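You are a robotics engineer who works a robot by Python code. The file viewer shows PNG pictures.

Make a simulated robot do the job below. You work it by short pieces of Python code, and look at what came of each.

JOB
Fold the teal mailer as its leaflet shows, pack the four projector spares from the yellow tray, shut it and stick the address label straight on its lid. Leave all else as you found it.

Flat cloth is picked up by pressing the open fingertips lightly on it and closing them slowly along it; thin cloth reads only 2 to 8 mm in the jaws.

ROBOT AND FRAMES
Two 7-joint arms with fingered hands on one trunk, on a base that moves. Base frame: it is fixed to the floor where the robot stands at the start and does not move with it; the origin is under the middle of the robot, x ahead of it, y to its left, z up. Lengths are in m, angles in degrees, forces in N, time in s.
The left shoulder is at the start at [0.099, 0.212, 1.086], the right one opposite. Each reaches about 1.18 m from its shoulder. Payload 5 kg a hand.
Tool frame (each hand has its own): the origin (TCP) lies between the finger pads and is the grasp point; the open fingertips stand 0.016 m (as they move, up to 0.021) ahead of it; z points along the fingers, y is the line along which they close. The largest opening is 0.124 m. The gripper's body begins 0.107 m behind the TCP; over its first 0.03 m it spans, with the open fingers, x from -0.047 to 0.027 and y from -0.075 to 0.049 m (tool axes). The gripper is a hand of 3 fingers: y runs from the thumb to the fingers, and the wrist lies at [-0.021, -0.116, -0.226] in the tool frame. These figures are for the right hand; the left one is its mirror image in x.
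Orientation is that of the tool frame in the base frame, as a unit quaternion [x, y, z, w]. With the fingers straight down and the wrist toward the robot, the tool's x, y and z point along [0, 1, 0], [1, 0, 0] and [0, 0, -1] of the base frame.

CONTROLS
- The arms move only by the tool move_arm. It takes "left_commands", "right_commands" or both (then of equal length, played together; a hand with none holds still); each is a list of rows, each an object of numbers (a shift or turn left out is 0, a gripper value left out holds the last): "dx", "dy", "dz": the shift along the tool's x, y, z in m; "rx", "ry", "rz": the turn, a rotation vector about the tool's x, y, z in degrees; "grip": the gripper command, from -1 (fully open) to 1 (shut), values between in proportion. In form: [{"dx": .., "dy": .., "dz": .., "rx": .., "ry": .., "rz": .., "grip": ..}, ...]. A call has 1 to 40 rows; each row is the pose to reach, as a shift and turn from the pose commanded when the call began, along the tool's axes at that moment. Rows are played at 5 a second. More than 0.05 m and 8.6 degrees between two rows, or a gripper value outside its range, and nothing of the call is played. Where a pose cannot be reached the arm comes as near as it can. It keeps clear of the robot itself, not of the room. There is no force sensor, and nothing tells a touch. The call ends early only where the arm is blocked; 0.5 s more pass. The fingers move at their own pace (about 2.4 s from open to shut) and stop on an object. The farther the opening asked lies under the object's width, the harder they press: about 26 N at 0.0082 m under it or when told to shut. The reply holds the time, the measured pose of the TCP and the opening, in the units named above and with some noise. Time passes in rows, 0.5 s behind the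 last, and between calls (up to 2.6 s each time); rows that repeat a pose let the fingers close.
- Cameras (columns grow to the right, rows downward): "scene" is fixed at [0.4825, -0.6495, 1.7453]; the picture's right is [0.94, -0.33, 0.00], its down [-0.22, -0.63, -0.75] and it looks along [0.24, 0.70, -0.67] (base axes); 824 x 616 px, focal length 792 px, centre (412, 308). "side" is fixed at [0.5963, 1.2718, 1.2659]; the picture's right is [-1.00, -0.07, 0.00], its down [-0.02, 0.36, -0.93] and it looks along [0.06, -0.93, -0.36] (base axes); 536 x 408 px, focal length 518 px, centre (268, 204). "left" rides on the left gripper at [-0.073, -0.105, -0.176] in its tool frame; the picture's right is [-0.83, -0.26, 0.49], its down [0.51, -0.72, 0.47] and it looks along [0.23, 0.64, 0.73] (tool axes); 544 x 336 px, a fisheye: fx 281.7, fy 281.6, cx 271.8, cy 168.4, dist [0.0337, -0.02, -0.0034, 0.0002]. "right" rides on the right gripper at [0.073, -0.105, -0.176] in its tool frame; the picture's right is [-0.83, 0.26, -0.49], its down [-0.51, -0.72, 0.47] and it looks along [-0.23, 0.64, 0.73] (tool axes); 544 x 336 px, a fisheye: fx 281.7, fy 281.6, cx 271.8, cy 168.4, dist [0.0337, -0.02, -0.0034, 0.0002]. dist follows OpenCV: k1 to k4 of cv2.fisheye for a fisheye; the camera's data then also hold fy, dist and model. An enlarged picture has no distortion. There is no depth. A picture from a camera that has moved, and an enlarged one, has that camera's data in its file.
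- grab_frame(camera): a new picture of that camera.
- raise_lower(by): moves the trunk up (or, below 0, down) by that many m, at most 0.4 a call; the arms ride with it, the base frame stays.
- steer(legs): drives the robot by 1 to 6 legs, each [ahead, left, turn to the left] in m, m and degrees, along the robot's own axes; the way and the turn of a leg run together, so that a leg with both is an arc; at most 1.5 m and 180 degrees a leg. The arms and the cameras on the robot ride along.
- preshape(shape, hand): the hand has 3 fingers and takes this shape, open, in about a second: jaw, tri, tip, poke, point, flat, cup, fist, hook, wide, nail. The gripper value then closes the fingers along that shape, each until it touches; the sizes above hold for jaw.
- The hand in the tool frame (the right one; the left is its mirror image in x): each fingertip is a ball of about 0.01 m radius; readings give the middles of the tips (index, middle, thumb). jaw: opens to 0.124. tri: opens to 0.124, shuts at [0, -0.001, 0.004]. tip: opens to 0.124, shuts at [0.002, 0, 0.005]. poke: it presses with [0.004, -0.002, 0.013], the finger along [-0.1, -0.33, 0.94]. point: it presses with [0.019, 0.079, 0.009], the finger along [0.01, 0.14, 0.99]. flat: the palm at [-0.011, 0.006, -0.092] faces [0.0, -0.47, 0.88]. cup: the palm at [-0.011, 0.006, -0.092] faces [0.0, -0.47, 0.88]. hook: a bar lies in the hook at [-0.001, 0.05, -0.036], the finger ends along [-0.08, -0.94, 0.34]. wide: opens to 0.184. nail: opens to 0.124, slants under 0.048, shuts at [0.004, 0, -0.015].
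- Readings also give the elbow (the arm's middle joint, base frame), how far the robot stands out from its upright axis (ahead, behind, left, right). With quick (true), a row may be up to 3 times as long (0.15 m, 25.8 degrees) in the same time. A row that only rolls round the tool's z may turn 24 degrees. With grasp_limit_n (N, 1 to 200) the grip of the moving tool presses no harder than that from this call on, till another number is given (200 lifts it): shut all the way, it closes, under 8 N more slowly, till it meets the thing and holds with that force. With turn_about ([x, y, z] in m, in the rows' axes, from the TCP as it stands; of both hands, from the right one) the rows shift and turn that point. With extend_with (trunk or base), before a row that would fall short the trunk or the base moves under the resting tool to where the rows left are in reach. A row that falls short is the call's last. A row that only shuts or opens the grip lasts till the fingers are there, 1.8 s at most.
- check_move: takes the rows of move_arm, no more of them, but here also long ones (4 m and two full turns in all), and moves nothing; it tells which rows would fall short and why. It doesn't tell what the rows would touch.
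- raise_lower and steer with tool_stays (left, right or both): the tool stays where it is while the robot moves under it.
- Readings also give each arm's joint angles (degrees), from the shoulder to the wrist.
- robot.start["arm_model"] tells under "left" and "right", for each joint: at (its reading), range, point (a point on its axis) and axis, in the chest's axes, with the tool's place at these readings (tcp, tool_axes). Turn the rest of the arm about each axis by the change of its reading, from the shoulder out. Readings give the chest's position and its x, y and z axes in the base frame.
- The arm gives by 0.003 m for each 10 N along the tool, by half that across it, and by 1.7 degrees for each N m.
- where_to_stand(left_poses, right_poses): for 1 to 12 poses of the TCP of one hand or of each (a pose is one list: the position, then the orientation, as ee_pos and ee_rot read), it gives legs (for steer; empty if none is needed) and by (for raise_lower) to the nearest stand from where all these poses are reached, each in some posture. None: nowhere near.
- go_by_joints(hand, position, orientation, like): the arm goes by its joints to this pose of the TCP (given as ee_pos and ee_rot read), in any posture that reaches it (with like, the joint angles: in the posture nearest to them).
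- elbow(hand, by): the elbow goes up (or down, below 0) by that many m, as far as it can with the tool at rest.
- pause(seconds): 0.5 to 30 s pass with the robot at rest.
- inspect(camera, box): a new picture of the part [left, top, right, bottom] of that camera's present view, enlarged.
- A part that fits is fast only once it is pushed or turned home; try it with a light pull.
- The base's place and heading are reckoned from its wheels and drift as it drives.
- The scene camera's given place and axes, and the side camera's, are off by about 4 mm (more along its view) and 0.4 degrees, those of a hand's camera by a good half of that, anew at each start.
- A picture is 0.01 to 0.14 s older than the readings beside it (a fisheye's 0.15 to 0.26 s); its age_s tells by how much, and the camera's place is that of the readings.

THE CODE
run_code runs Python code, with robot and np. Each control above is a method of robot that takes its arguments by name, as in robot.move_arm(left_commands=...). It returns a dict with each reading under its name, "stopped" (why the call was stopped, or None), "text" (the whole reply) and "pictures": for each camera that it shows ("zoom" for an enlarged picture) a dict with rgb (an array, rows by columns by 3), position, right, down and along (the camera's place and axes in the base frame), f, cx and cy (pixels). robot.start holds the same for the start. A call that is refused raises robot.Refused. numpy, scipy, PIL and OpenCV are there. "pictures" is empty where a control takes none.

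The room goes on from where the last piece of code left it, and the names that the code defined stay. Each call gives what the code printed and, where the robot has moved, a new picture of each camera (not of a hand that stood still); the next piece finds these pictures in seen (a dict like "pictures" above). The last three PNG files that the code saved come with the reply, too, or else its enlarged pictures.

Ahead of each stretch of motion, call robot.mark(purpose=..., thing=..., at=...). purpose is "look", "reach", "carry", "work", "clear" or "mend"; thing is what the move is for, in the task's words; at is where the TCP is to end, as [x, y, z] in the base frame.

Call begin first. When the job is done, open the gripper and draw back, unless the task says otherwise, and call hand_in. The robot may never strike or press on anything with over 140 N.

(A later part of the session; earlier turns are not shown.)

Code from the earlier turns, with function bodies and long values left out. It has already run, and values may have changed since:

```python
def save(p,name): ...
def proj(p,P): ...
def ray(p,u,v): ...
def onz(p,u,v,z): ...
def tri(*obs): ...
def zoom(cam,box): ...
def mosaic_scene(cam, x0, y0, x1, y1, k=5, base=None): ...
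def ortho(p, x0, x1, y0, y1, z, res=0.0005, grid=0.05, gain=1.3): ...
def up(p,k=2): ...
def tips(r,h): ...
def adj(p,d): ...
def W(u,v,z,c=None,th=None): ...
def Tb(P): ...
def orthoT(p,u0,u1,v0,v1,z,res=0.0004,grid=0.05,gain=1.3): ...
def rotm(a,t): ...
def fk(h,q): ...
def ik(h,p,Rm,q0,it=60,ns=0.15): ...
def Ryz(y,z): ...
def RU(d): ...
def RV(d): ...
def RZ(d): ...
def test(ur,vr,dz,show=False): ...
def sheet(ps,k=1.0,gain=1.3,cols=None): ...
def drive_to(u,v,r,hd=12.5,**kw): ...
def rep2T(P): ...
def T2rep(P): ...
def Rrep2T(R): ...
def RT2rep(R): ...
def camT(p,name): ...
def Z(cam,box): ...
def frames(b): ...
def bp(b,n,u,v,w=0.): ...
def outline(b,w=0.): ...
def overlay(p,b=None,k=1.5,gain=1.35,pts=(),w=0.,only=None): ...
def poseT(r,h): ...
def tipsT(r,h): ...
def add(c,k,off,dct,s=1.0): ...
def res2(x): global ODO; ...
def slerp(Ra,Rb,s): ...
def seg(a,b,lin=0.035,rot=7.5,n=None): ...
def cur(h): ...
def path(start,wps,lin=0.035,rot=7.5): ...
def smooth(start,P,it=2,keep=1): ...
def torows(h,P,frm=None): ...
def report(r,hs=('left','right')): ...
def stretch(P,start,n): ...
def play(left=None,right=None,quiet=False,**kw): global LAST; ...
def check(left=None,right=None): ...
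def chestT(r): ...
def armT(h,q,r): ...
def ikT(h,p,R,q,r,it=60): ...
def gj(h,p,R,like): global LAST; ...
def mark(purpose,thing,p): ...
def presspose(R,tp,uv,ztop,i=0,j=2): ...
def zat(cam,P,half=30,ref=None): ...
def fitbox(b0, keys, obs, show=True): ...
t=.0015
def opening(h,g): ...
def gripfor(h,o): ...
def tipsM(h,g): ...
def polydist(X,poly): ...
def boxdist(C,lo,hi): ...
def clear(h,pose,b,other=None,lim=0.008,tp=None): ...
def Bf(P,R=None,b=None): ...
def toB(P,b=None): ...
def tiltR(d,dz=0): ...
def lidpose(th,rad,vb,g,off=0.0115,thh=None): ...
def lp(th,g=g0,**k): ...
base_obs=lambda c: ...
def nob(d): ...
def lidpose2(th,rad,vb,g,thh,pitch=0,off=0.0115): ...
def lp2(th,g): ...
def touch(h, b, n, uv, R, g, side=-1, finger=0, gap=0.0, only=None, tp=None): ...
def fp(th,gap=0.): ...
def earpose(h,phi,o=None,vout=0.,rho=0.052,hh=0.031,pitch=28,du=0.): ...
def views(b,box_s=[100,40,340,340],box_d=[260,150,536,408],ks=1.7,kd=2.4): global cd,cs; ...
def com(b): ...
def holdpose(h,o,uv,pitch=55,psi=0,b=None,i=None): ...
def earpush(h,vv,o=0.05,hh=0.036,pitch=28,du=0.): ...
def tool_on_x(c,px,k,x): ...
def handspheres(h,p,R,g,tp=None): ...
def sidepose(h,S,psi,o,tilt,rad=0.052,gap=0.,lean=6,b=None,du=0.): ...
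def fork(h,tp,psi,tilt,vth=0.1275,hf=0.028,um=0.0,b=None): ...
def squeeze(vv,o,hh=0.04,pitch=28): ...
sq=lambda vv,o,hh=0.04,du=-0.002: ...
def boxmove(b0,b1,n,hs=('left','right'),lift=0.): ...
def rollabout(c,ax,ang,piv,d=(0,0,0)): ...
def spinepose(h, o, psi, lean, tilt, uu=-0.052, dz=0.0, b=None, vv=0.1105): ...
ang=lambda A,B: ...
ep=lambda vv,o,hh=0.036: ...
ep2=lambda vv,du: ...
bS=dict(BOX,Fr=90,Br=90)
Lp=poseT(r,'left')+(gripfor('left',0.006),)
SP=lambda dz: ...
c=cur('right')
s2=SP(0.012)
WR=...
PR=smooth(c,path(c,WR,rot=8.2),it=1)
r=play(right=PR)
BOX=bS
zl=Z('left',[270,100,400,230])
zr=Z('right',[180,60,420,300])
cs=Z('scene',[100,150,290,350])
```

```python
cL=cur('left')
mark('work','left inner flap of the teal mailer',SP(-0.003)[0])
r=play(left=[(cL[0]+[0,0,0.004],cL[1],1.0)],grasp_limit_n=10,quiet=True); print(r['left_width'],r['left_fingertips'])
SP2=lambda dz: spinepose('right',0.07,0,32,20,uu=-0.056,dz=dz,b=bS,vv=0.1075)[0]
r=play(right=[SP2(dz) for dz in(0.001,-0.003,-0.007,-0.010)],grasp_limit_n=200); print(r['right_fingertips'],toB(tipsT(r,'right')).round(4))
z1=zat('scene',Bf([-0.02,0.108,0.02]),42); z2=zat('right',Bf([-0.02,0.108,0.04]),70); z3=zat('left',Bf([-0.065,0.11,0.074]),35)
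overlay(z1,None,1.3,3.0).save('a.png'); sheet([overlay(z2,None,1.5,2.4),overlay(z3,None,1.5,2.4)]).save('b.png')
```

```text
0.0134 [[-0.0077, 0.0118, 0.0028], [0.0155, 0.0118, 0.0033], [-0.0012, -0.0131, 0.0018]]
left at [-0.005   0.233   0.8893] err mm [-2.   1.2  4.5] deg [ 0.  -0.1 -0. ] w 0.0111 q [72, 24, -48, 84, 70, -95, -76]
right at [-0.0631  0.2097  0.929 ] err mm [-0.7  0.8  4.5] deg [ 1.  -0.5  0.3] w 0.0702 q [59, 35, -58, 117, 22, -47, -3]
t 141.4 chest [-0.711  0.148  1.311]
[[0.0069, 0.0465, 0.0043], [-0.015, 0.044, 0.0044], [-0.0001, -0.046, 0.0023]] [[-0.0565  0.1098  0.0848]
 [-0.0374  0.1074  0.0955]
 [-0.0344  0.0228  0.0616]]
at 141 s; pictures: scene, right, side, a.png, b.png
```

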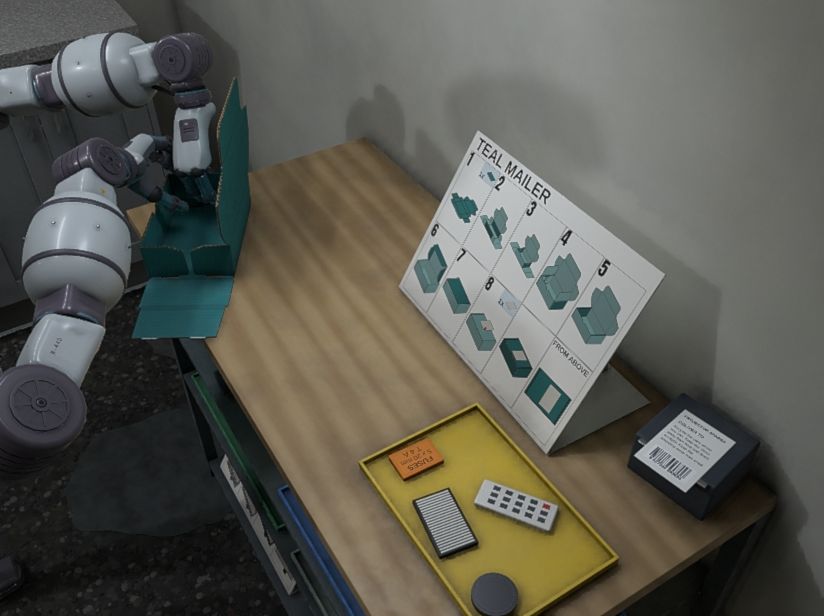

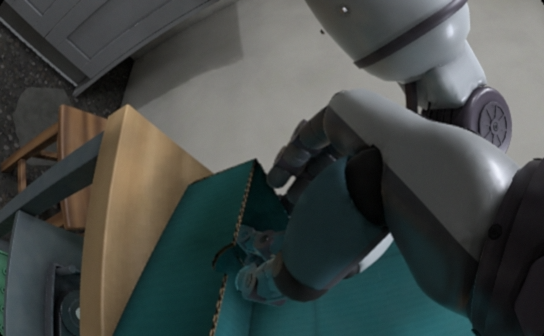

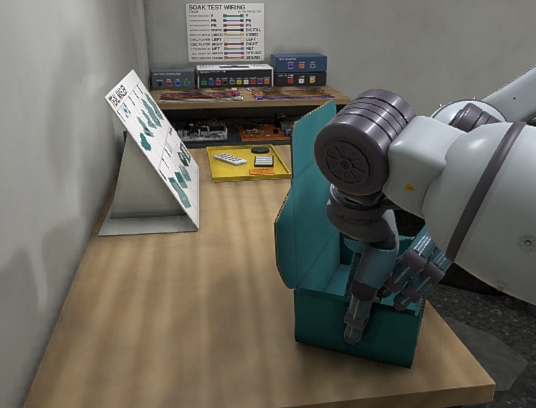

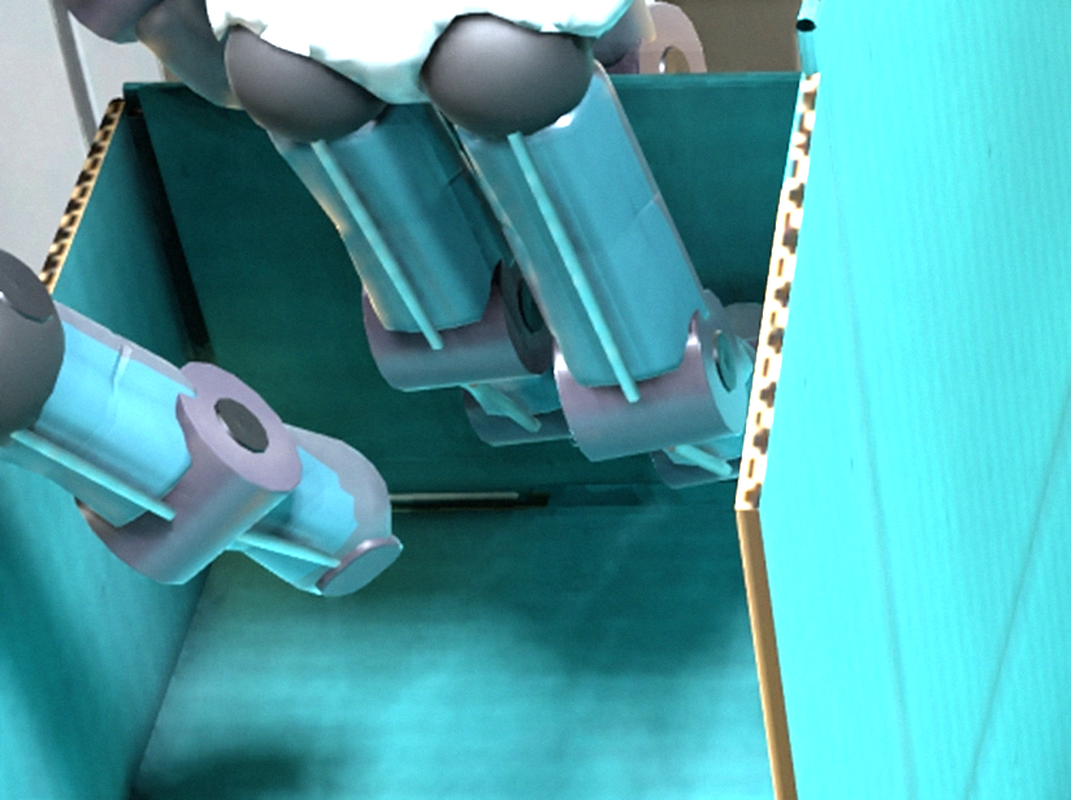

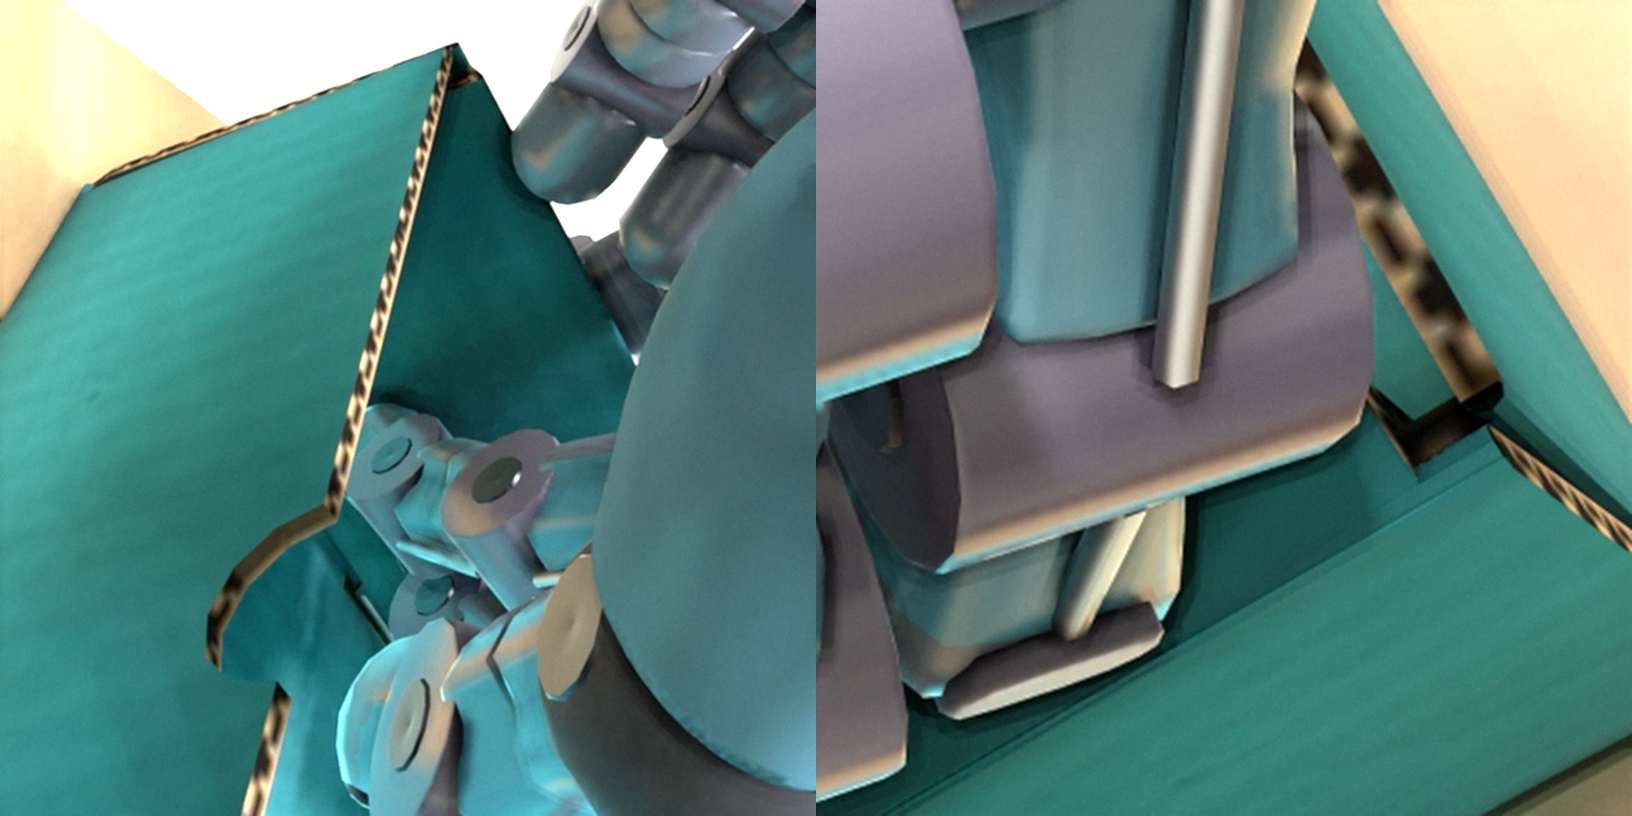

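```python
z1=zat('scene',Bf([-0.03,0.108,0.003]),16); z2=zat('right',Bf([0.028,0.108,0.003]),12); z3=zat('right',Bf([-0.072,0.112,0.072]),12)
overlay(z1,None,1.3,3.5).save('a.png'); sheet([overlay(z2,None,1.5,3.0),overlay(z3,None,1.5,2.4)]).save('b.png')
```

```text
at 141 s; pictures: a.png, b.png
```

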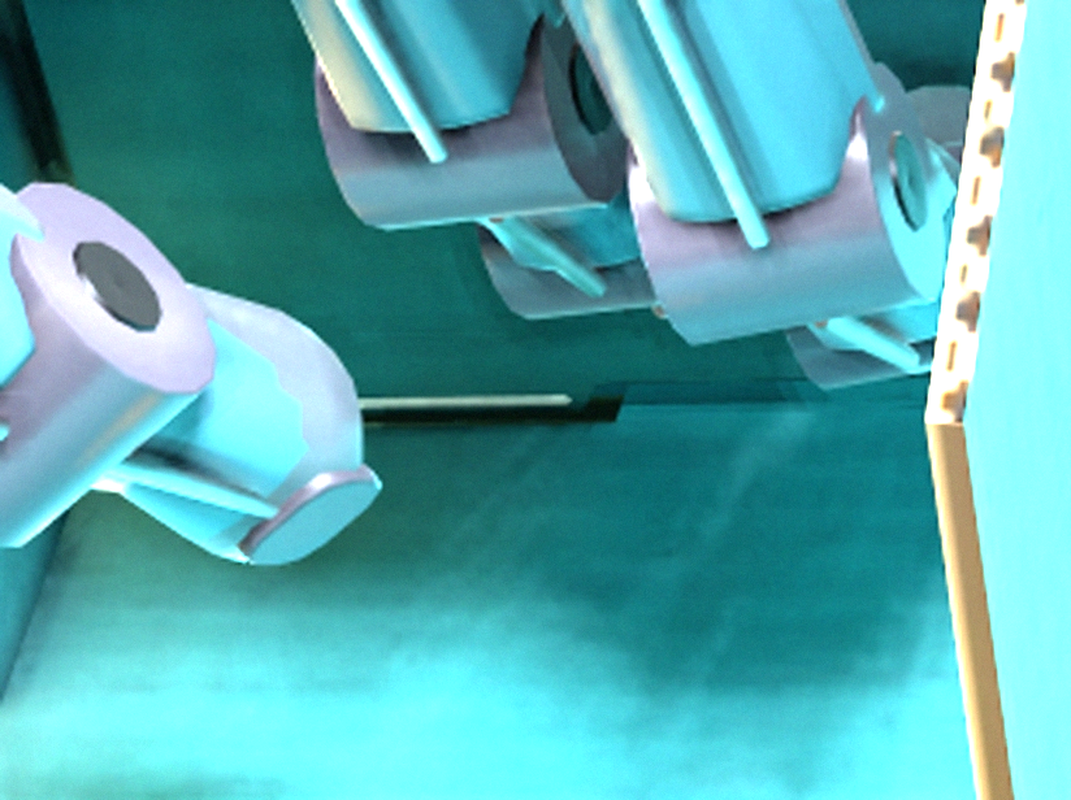

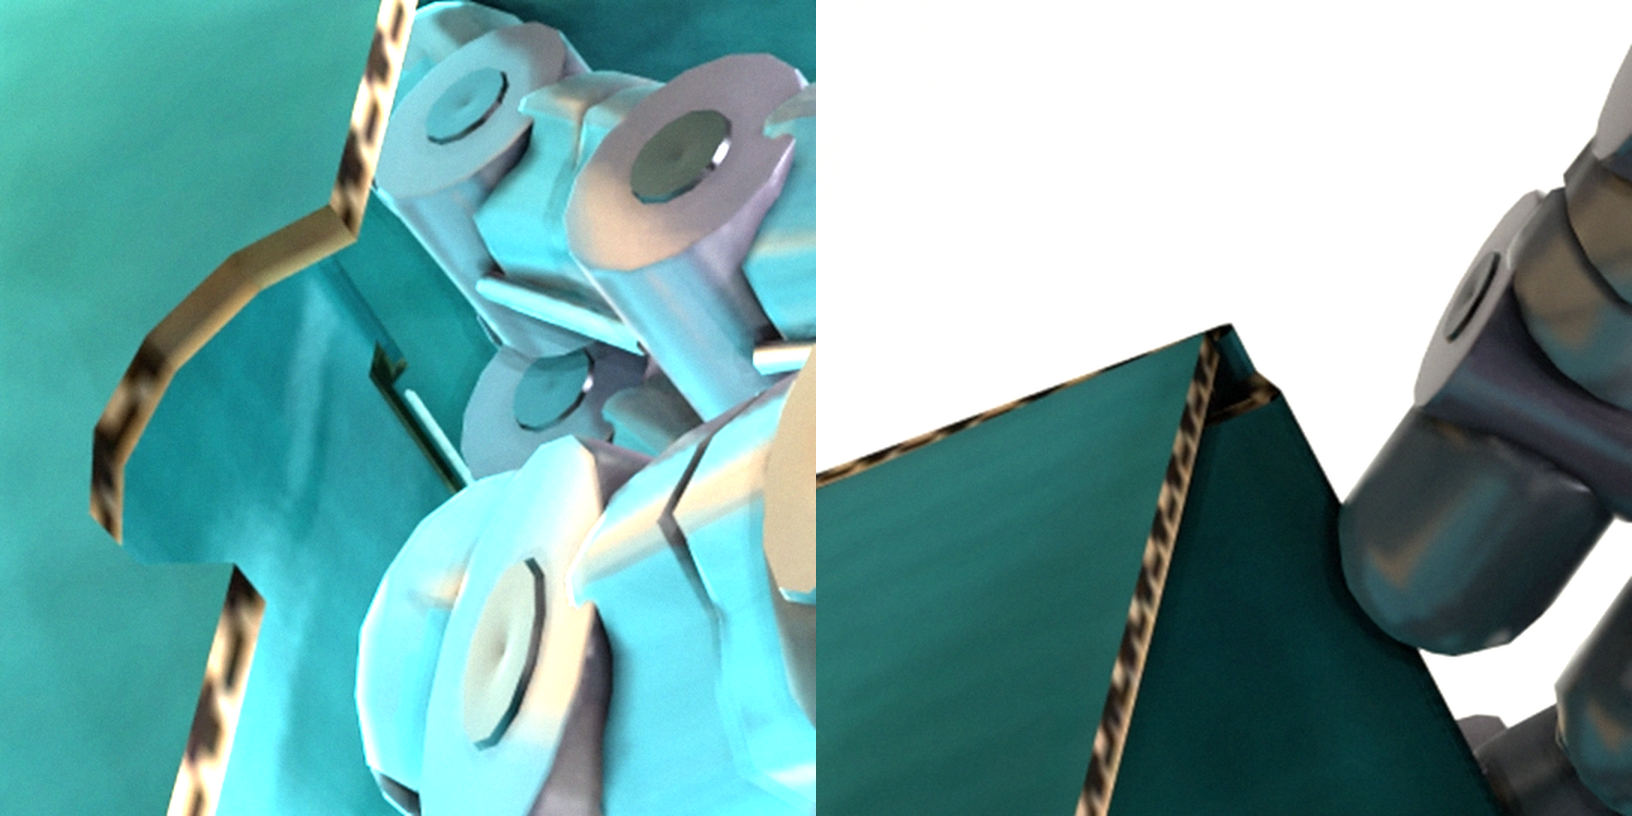

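```python
print(r['left_fingertips'])
cL=cur('left')
r=play(left=[(cL[0]+[0,0,0.002],cL[1],1.0),(cL[0]+[0,0,0.003],cL[1],1.0)],grasp_limit_n=3,quiet=True); print(r['left_width'],r['left_fingertips'],toB(tipsT(r,'right'))[0].round(4))
r=play(right=[SP2(dz) for dz in(-0.013,-0.016)]); print(r['right_fingertips'],toB(tipsT(r,'right')).round(4),r['left_fingertips'])
z1=zat('scene',Bf([-0.03,0.108,0.003]),16); z2=zat('right',Bf([0.028,0.108,0.003]),12); z3=zat('right',Bf([-0.072,0.112,0.072]),12)
overlay(z1,None,1.3,3.5).save('a.png'); sheet([overlay(z2,None,1.5,3.0),overlay(z3,None,1.5,2.4)]).save('b.png')
```

```text
[[-0.0095, 0.0121, 0.0034], [0.015, 0.0129, 0.0037], [0.0001, -0.0138, 0.0032]]
0.0139 [[-0.0081, 0.0147, 0.004], [0.0162, 0.0133, 0.0029], [-0.001, -0.014, 0.0027]] [-0.0571  0.1117  0.0846]
left at [-0.0041  0.2313  0.8871] err mm [-1.2 -0.6 -0.7] deg [-0.   0.1 -0. ] w 0.0124 q [72, 24, -48, 84, 70, -95, -76]
right at [-0.061   0.2117  0.9276] err mm [1.4 2.7 9.1] deg [ 1.9 -0.7  0.4] w 0.0699 q [58, 35, -58, 117, 21, -46, -3]
t 143.2 chest [-0.711  0.149  1.312]
[[0.0078, 0.0459, 0.0051], [-0.0153, 0.0453, 0.0049], [-0.0001, -0.046, 0.0023]] [[-0.056   0.1122  0.0829]
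 [-0.0363  0.1113  0.0949]
 [-0.0336  0.0258  0.0594]] [[-0.0081, 0.0147, 0.004], [0.0159, 0.015, 0.0042], [-0.0001, -0.0146, 0.0023]]
at 143 s; pictures: scene, side, a.png, b.png
```

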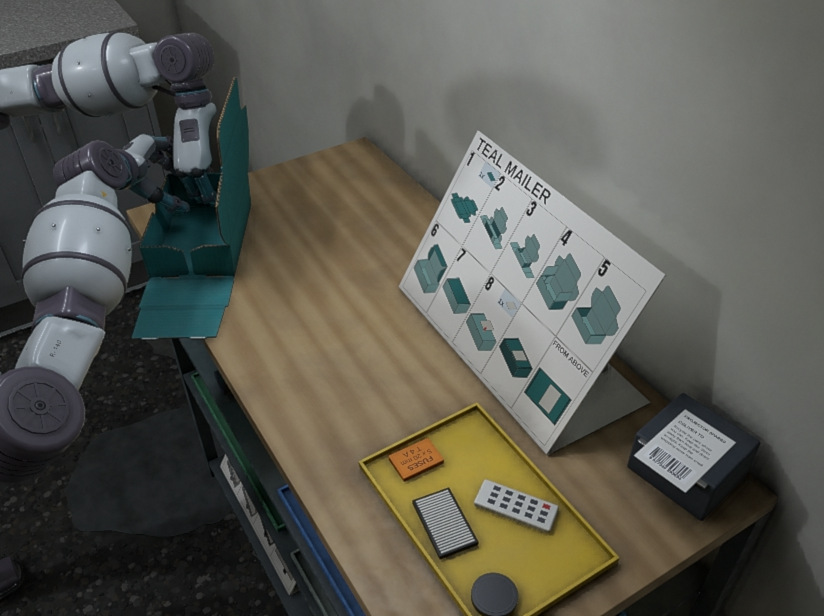

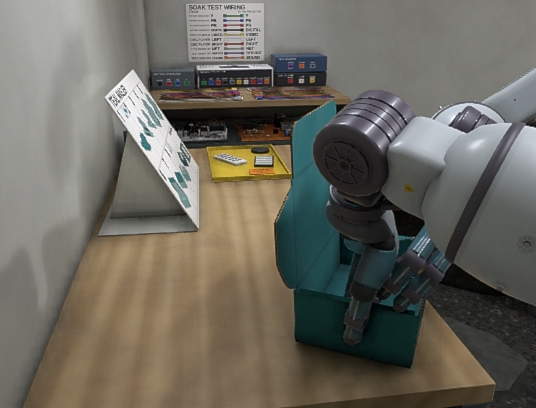

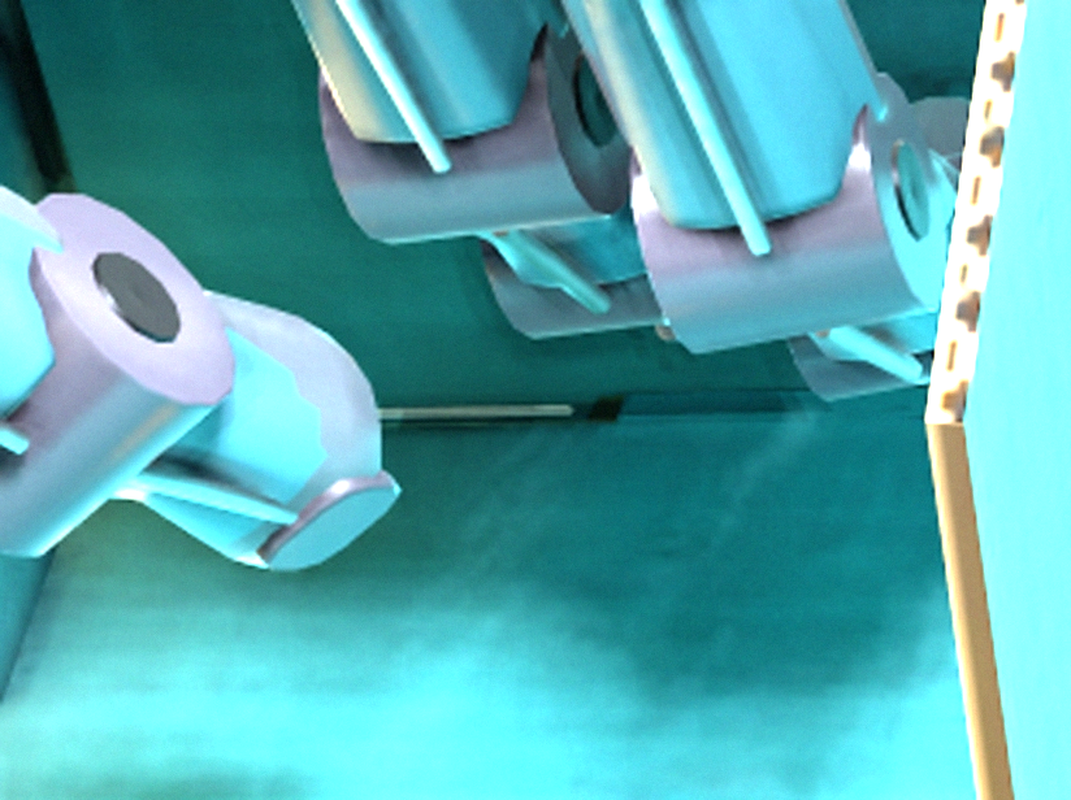

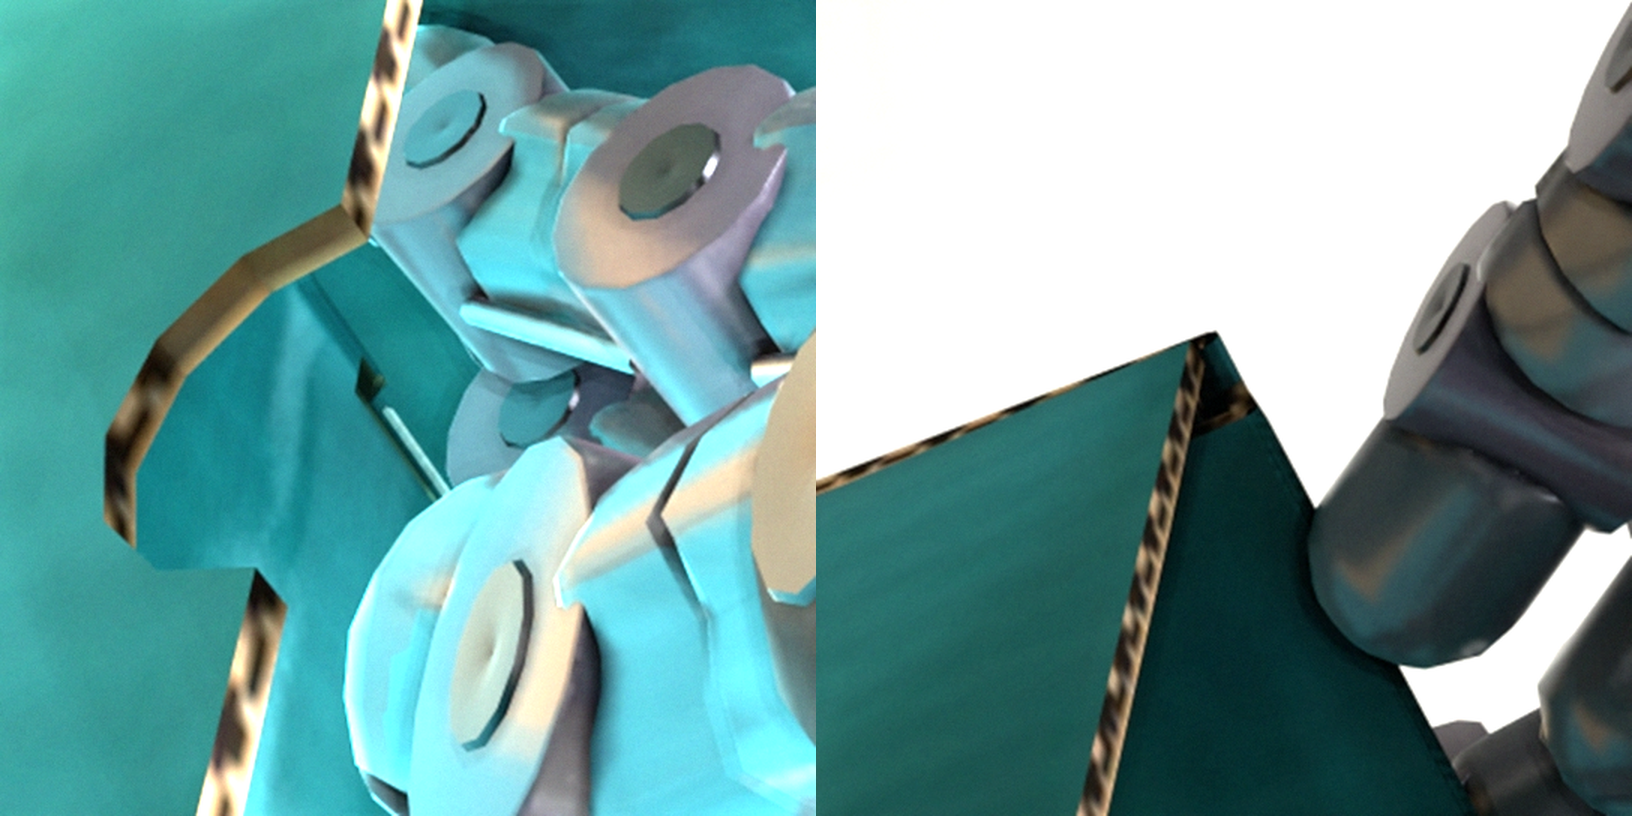

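```python
print(toB(z3['position']).round(3), toB(z2['position']).round(3), toB(z1['position']).round(3))
z4=zat('left',Bf([-0.072,0.112,0.074]),12); z5=zat('side',Bf([0.072,0.112,0.074]),12)
print(toB(z4['position']).round(3),toB(z5['position']).round(3))
for P_ in(65,78,90):
    b=dict(BOX,Sl=90,Pl=P_,Il=180-P_)
    print(P_,[(n,(proj(z3,bp(b,n,*P))*1.5).round(0).tolist()) for n,P in[('Sl',(-0.0755,0.189,0)),('Pl',(-0.0715,0.189,-t)),('Pl',(-0.0715,0.195,-t)),('Il',(-0.0713,0.195,-t)),('F',(-0.147,0.113,0))]])
sheet([overlay(z3,None,1.5,2.4),overlay(z4,None,1.5,3.0)]).save('b.png'); overlay(z5,None,2,3.0).save('a.png')
```

```text
[-0.173 -0.1    0.143] [-0.173 -0.1    0.143] [ 0.362 -1.207  0.895]
[-0.096  0.167  0.226] [-0.098  0.662  0.414]
65 [('Sl', [417.0, 356.0]), ('Pl', [454.0, 386.0]), ('Pl', [478.0, 408.0]), ('Il', [461.0, 429.0]), ('F', [394.0, 353.0])]
78 [('Sl', [417.0, 356.0]), ('Pl', [455.0, 387.0]), ('Pl', [463.0, 418.0]), ('Il', [446.0, 438.0]), ('F', [394.0, 353.0])]
90 [('Sl', [417.0, 356.0]), ('Pl', [455.0, 389.0]), ('Pl', [449.0, 426.0]), ('Il', [432.0, 444.0]), ('F', [394.0, 353.0])]
at 143 s; pictures: b.png, a.png
```

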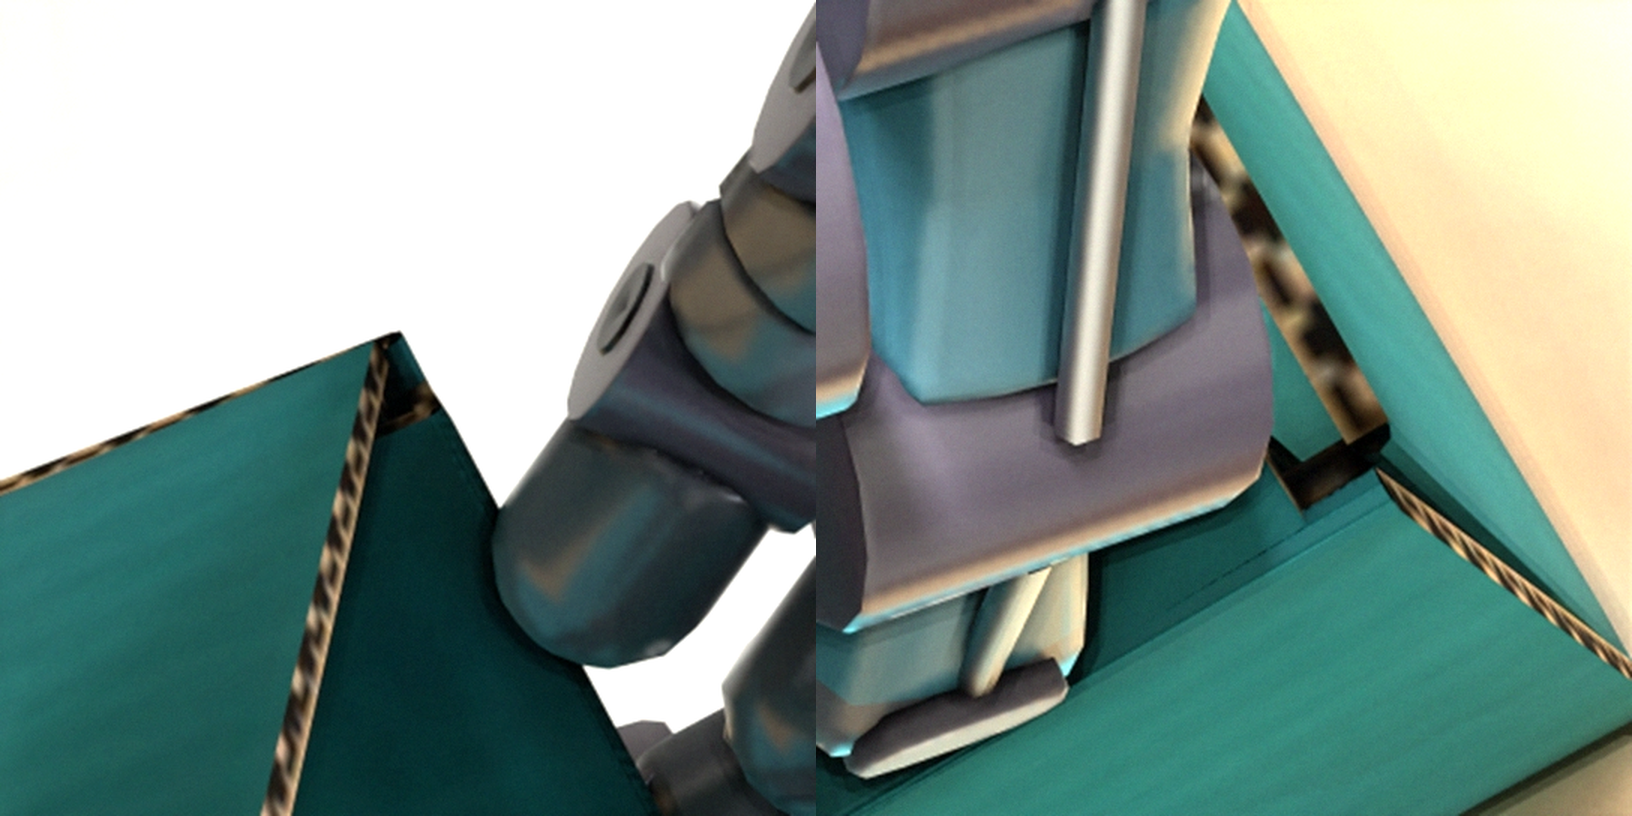

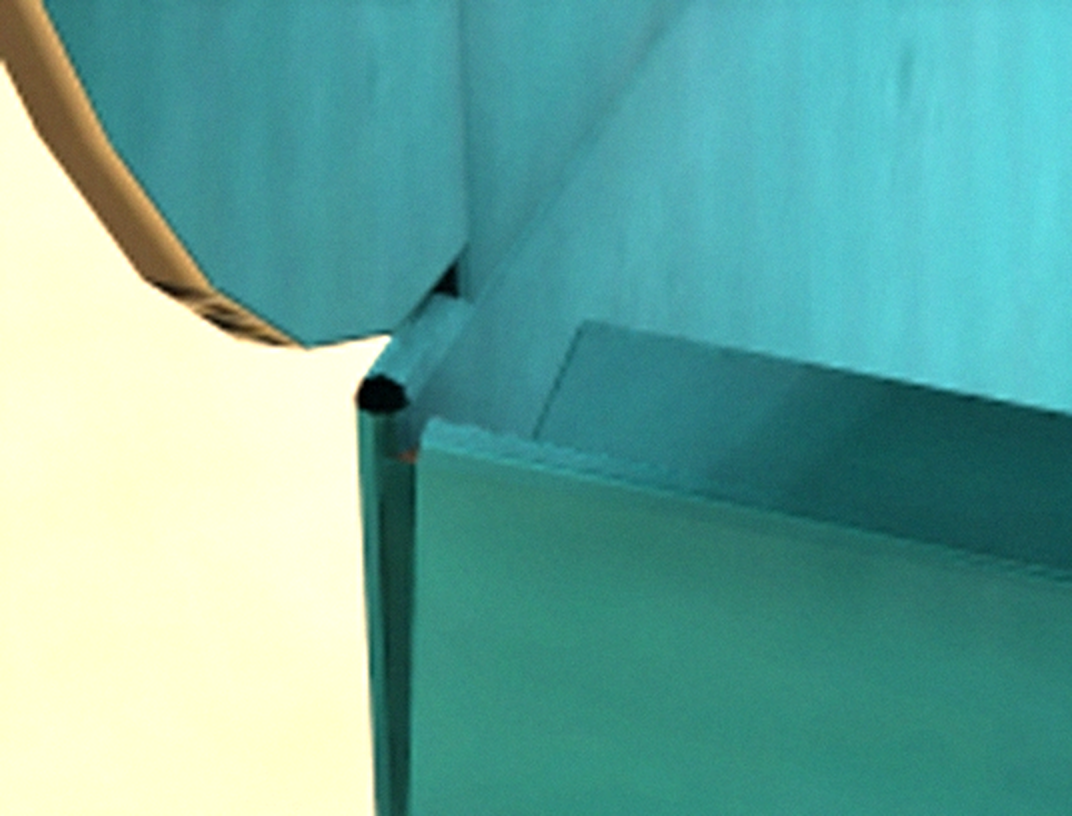

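```python
SP3=lambda dz,vv: spinepose('right',0.07,0,32,20,uu=-0.056,dz=dz,b=bS,vv=vv)[0]
r=play(right=[SP3(-0.016,0.104),SP3(-0.017,0.101),SP3(-0.018,0.099)]); print(r['right_fingertips'],toB(tipsT(r,'right')).round(4),r['left_fingertips'])
z1=zat('scene',Bf([-0.03,0.108,0.003]),16); z2=zat('right',Bf([0.028,0.108,0.003]),12); z3=zat('right',Bf([-0.072,0.112,0.072]),12)
overlay(z1,None,1.3,3.5).save('a.png'); sheet([overlay(z2,None,1.5,3.0),overlay(z3,None,1.5,2.4)]).save('b.png')
```

```text
left at [-0.004   0.2316  0.8869] err mm [-1.  -0.3 -0.9] deg [-0.1  0.  -0. ] w 0.0124 q [72, 24, -48, 84, 70, -95, -76]
right at [-0.0639  0.2046  0.9252] err mm [2.8 3.1 8.7] deg [ 2.  -0.9 -0.1] w 0.0738 q [58, 35, -58, 118, 21, -46, -3]
t 144.4 chest [-0.709  0.149  1.312]
[[0.0076, 0.0505, 0.0047], [-0.0153, 0.0453, 0.0049], [-0.0001, -0.046, 0.0023]] [[-0.0554  0.1089  0.0825]
 [-0.0349  0.1036  0.0927]
 [-0.0329  0.0182  0.0569]] [[-0.0081, 0.0147, 0.004], [0.0158, 0.0149, 0.0039], [-0.0001, -0.0146, 0.0023]]
at 144 s; pictures: scene, right, side, a.png, b.png
```

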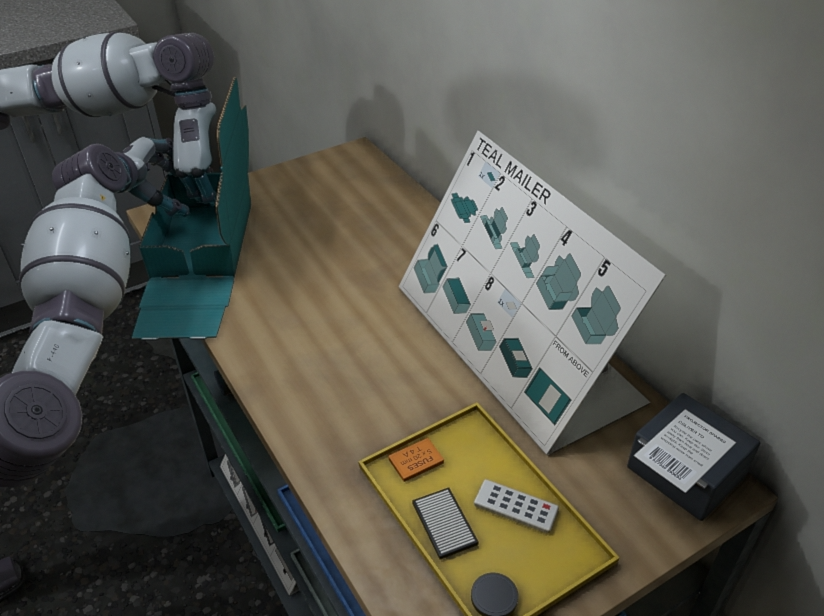

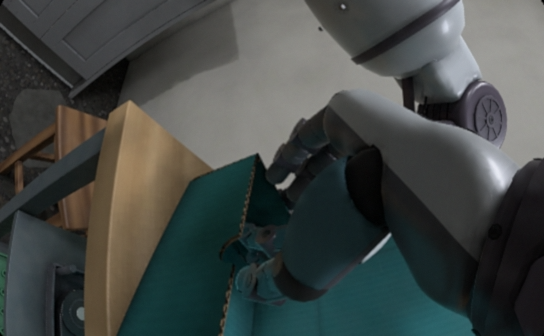

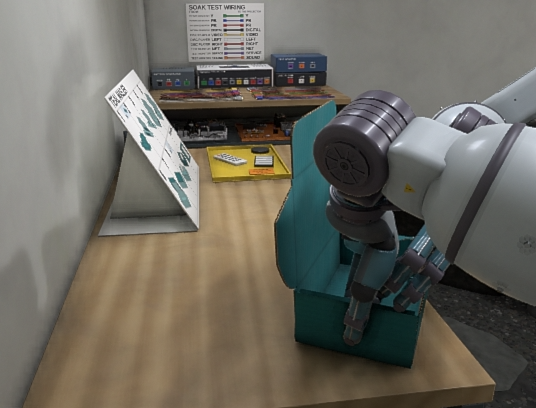

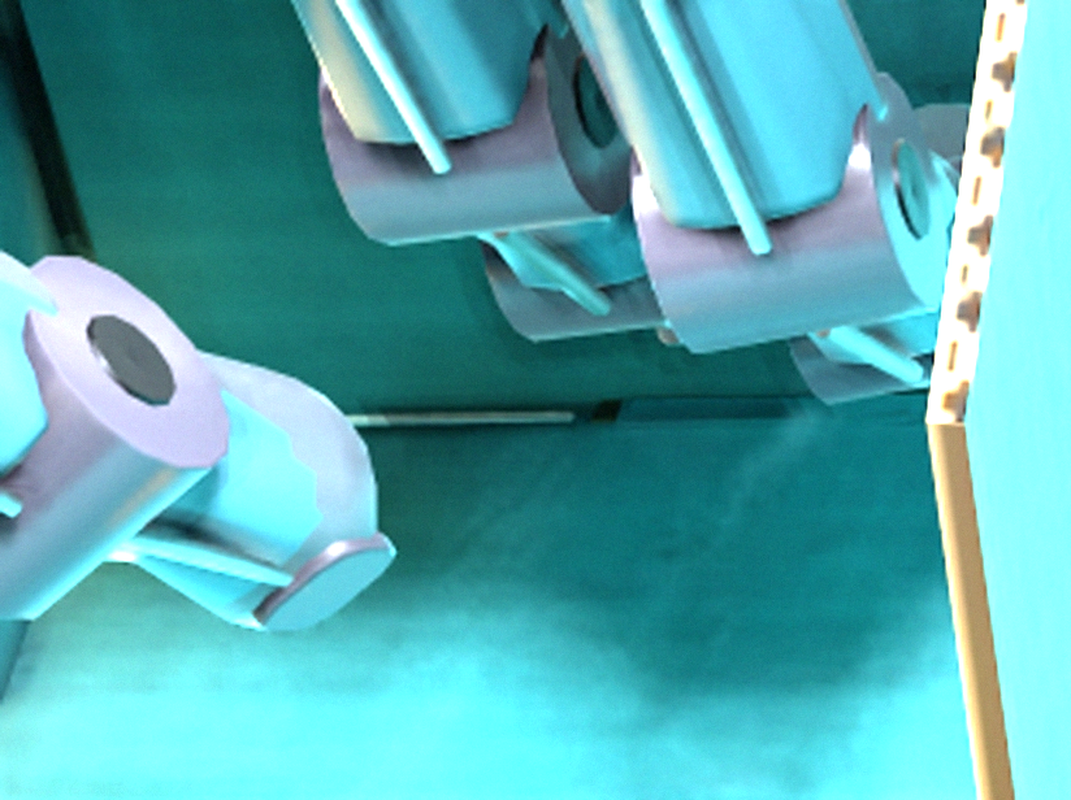

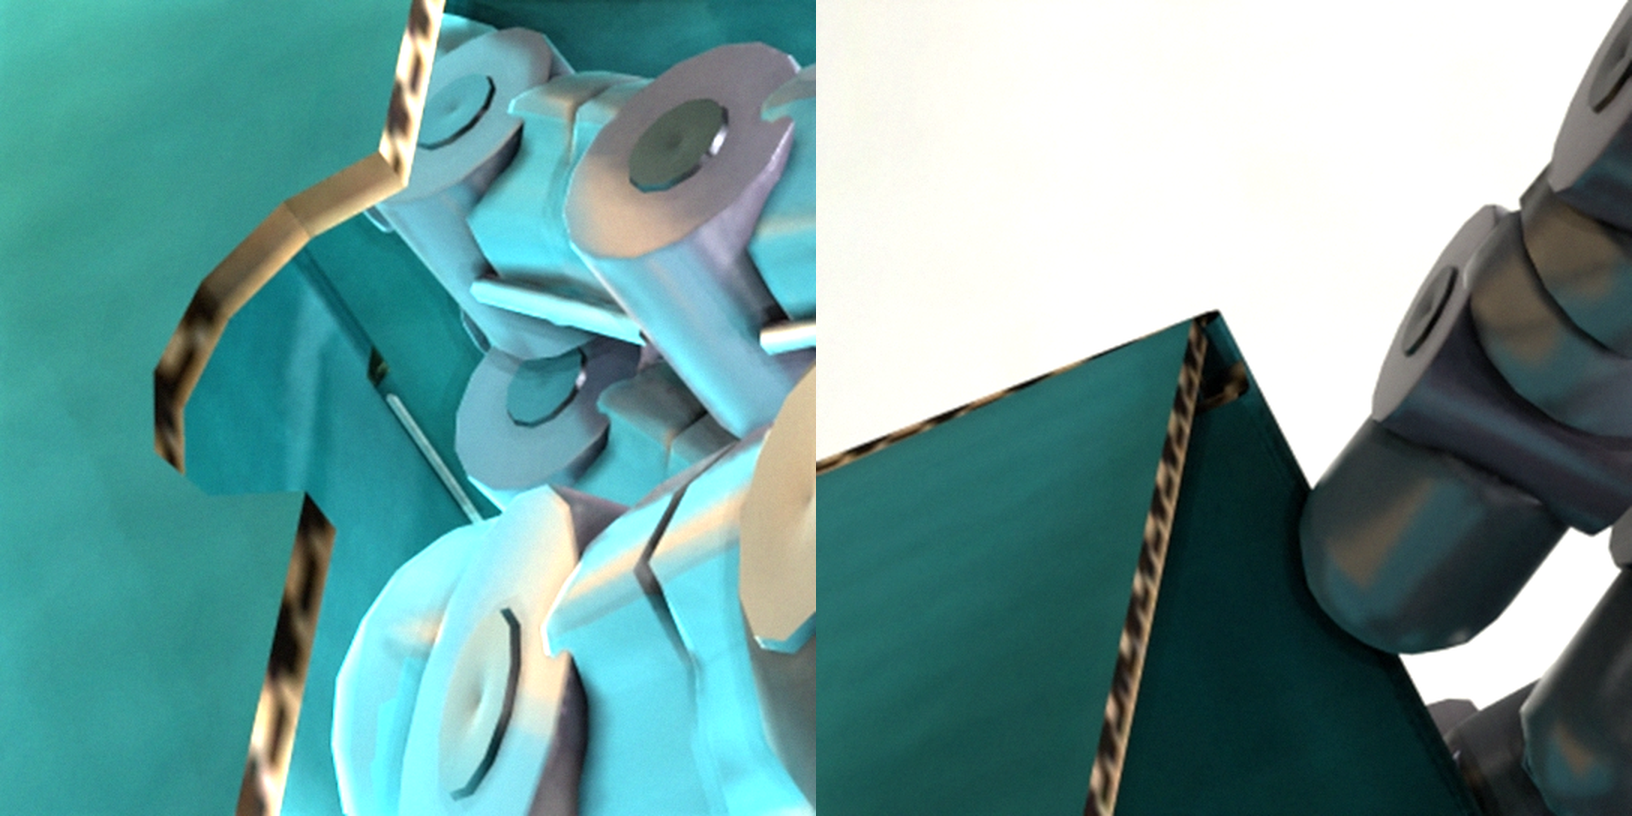

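```python
cL=cur('left')
r=play(left=[(cL[0]+[0,0,-0.002],cL[1],1.0),(cL[0]+[0,0,-0.006],cL[1],1.0),(cL[0]+[0,0,-0.009],cL[1],1.0)],grasp_limit_n=25,quiet=True); report(r,('left',)); print(r['left_fingertips'])
BOX.update(Sl=90,Pl=88,Il=92,Fr=91,Br=91,Fl=90,Bl=90,u=BOX['u']-0.0015)
Lp=poseT(r,'left')+(gripfor('left',0.006),)
SEQ=[(0,0,.15,38,.06),(8,2,.15,38,.06),(17,4,.147,38,.06),(26,6,.141,38,.059),(35,8,.135,37,.058),(44,8,.128,36,.057),(53,8,.121,36,.055),(62,8,.114,35,.053),(71,8,.107,34,.052),(80,8,.099,33,.052),(87,10,.091,32,.052),(90,18,.084,30,.052),(90,32,.077,27,.052),(90,46,.07,23,.052)]
SEQ2=[(91,60,.066,18,.052),(92,75,.063,12,.052),(92,90,.061,6,.052),(92,103,.06,2,.052),(92,116,.057,0,.052),(91,128,.053,0,.052),(90,139,.047,0,.052)]
PS=[]
for S_,psi,o,tl,rad in SEQ+SEQ2:
    ps,b=sidepose('right',S_,psi,o,tl,rad); PS.append(ps); tp_=toB(ps[0]+tipsM('right',ps[2])@ps[1].T)
    print(S_,psi,'f',tp_[0].round(3),'th',tp_[2].round(3),{k:v for k,v in clear('right',ps,b,Lp,lim=0.004).items() if not k.endswith('Ir') or 'thumb' in k})
c=cur('right'); vb=RZ(BOX['yaw'])[:,1]; s0=sidepose('right',0,0,.15,38,.06,gap=0.012)[0]; print(toB(s0[0]).round(3))
WL=[(Bf([-0.05,0.058,0.105]),c[1],gripfor('right',0.085),0.02),(Bf([-0.08,0.03,0.135]),c[1],gripfor('right',0.11)),(Bf([-0.075,-0.12,0.16]),slerp(c[1],s0[1],0.35),s0[2],0.045),(Bf([-0.03,-0.30,0.10]),slerp(c[1],s0[1],0.8),s0[2],0.045),(s0[0]-vb*0.055+[0,0,0.05],s0[1],s0[2],0.04),(s0[0]-vb*0.04+[0,0,-0.002],s0[1],s0[2],0.025),s0+(0.015,)]
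PA=smooth(c,path(c,WL),it=1); print(len(PA),[(i,x) for i,x in enumerate([clear('right',ps,BOX,Lp,lim=0.008) for ps in PA]) if x])
check(right=PA+PS[:14])
```

```text
left at [-0.003   0.2315  0.8856] err mm [ 0.  -0.3  6.8] deg [-0.2 -0.2 -0.1] w 0.0109 q [71, 24, -48, 84, 70, -94, -76]
[[-0.008, 0.0112, 0.0028], [0.0149, 0.0123, 0.0031], [-0.0001, -0.0131, 0.0032]]
0 0 f [-0.012 -0.255 -0.039] th [ 0.007 -0.39  -0.14 ] {}
8 2 f [-0.012 -0.259 -0.01 ] th [ 0.007 -0.394 -0.11 ] {}
17 4 f [-0.012 -0.257  0.019] th [ 0.007 -0.39  -0.079] {}
26 6 f [-0.012 -0.25   0.045] th [ 0.007 -0.378 -0.049] {}
35 8 f [-0.012 -0.238  0.069] th [ 0.006 -0.362 -0.02 ] {}
44 8 f [-0.012 -0.223  0.088] th [ 0.005 -0.344  0.005] {}
53 8 f [-0.012 -0.205  0.103] th [ 0.005 -0.32   0.024] {}
62 8 f [-0.012 -0.186  0.115] th [ 0.004 -0.296  0.042] {}
71 8 f [-0.012 -0.165  0.124] th [ 0.004 -0.27   0.056] {}
80 8 f [-0.012 -0.146  0.13 ] th [ 0.003 -0.246  0.069] {}
87 10 f [-0.012 -0.128  0.133] th [ 0.002 -0.222  0.078] {}
90 18 f [-0.012 -0.113  0.134] th [ 0.002 -0.204  0.085] {}
90 32 f [-0.012 -0.1    0.132] th [ 0.001 -0.186  0.091] {}
90 46 f [-0.012 -0.086  0.126] th [-0.    -0.169  0.094] {}
91 60 f [-0.012 -0.073  0.117] th [-0.001 -0.154  0.093] {}
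92 75 f [-0.012 -0.062  0.103] th [-0.002 -0.142  0.089] {}
92 90 f [-0.012 -0.056  0.088] th [-0.003 -0.136  0.082] {}
92 103 f [-0.012 -0.055  0.075] th [-0.003 -0.134  0.075] {}
92 116 f [-0.012 -0.056  0.062] th [-0.004 -0.132  0.065] {}
91 128 f [-0.012 -0.061  0.052] th [-0.004 -0.133  0.055] {}
90 139 f [-0.012 -0.067  0.044] th [-0.004 -0.133  0.046] {}
[ 0.002 -0.319 -0.105]
25 [(0, {'indexnail-Fl': 2, 'indextip-Fl': 5, 'indexnail-Sl': 0, 'indextip-Sl': 5, 'indexnail-Pl': -1, 'indextip-Pl': 1, 'indextip-Il': 1, 'indexnail-Il': 2, 'middle-OTHER': -1, 'middletip-OTHER': 4, 'middlenail-OTHER': 6}), (1, {'middle-OTHER': -4, 'middletip-OTHER': 0, 'middlenail-OTHER': 0}), (2, {'middle-OTHER': -6, 'middletip-OTHER': -4, 'middlenail-OTHER': -1}), (3, {'middletip-OTHER': -5, 'middle-OTHER': -1, 'middlenail-OTHER': 3}), (4, {'middletip-OTHER': 2, 'middlenail-OTHER': 4}), (24, {'middle-Ir': 7})]
check 39 every row is in reach
right fingertips at the last pose, as now bent (base frame): [[0.46, 0.532, 0.979], [0.483, 0.521, 0.98], [0.446, 0.445, 0.945]]
at 145 s; pictures: scene, side
```

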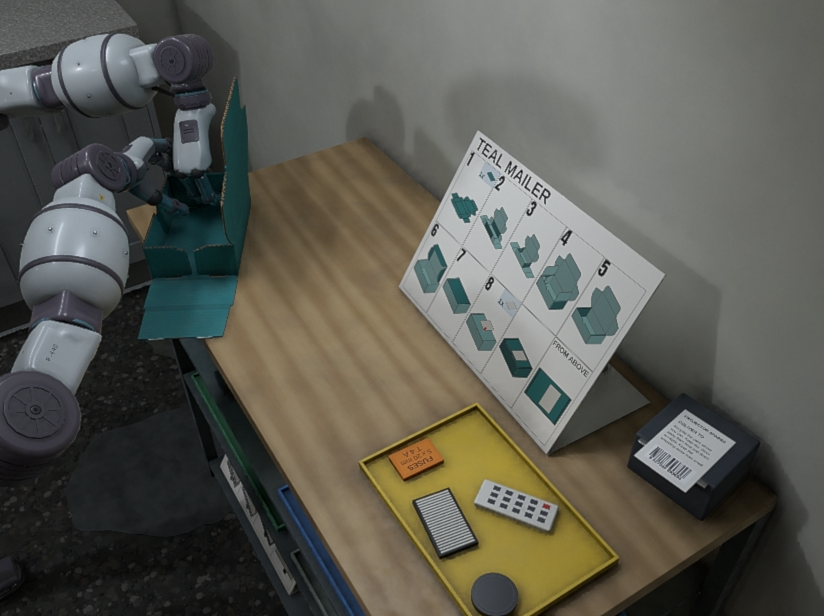

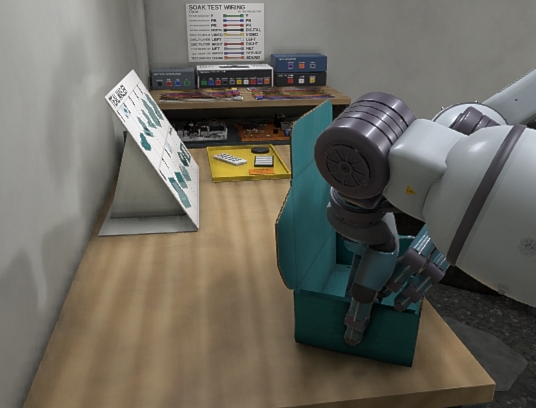

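```python
cs=Z('scene',[100,150,290,350]); z1=zat('scene',Bf([-0.03,0.108,0.003]),16)
overlay(cs,BOX,1.6,1.8).save('a.png'); overlay(z1,None,1.0,3.5).save('b.png')
```

```text
at 145 s; pictures: a.png, b.png
```

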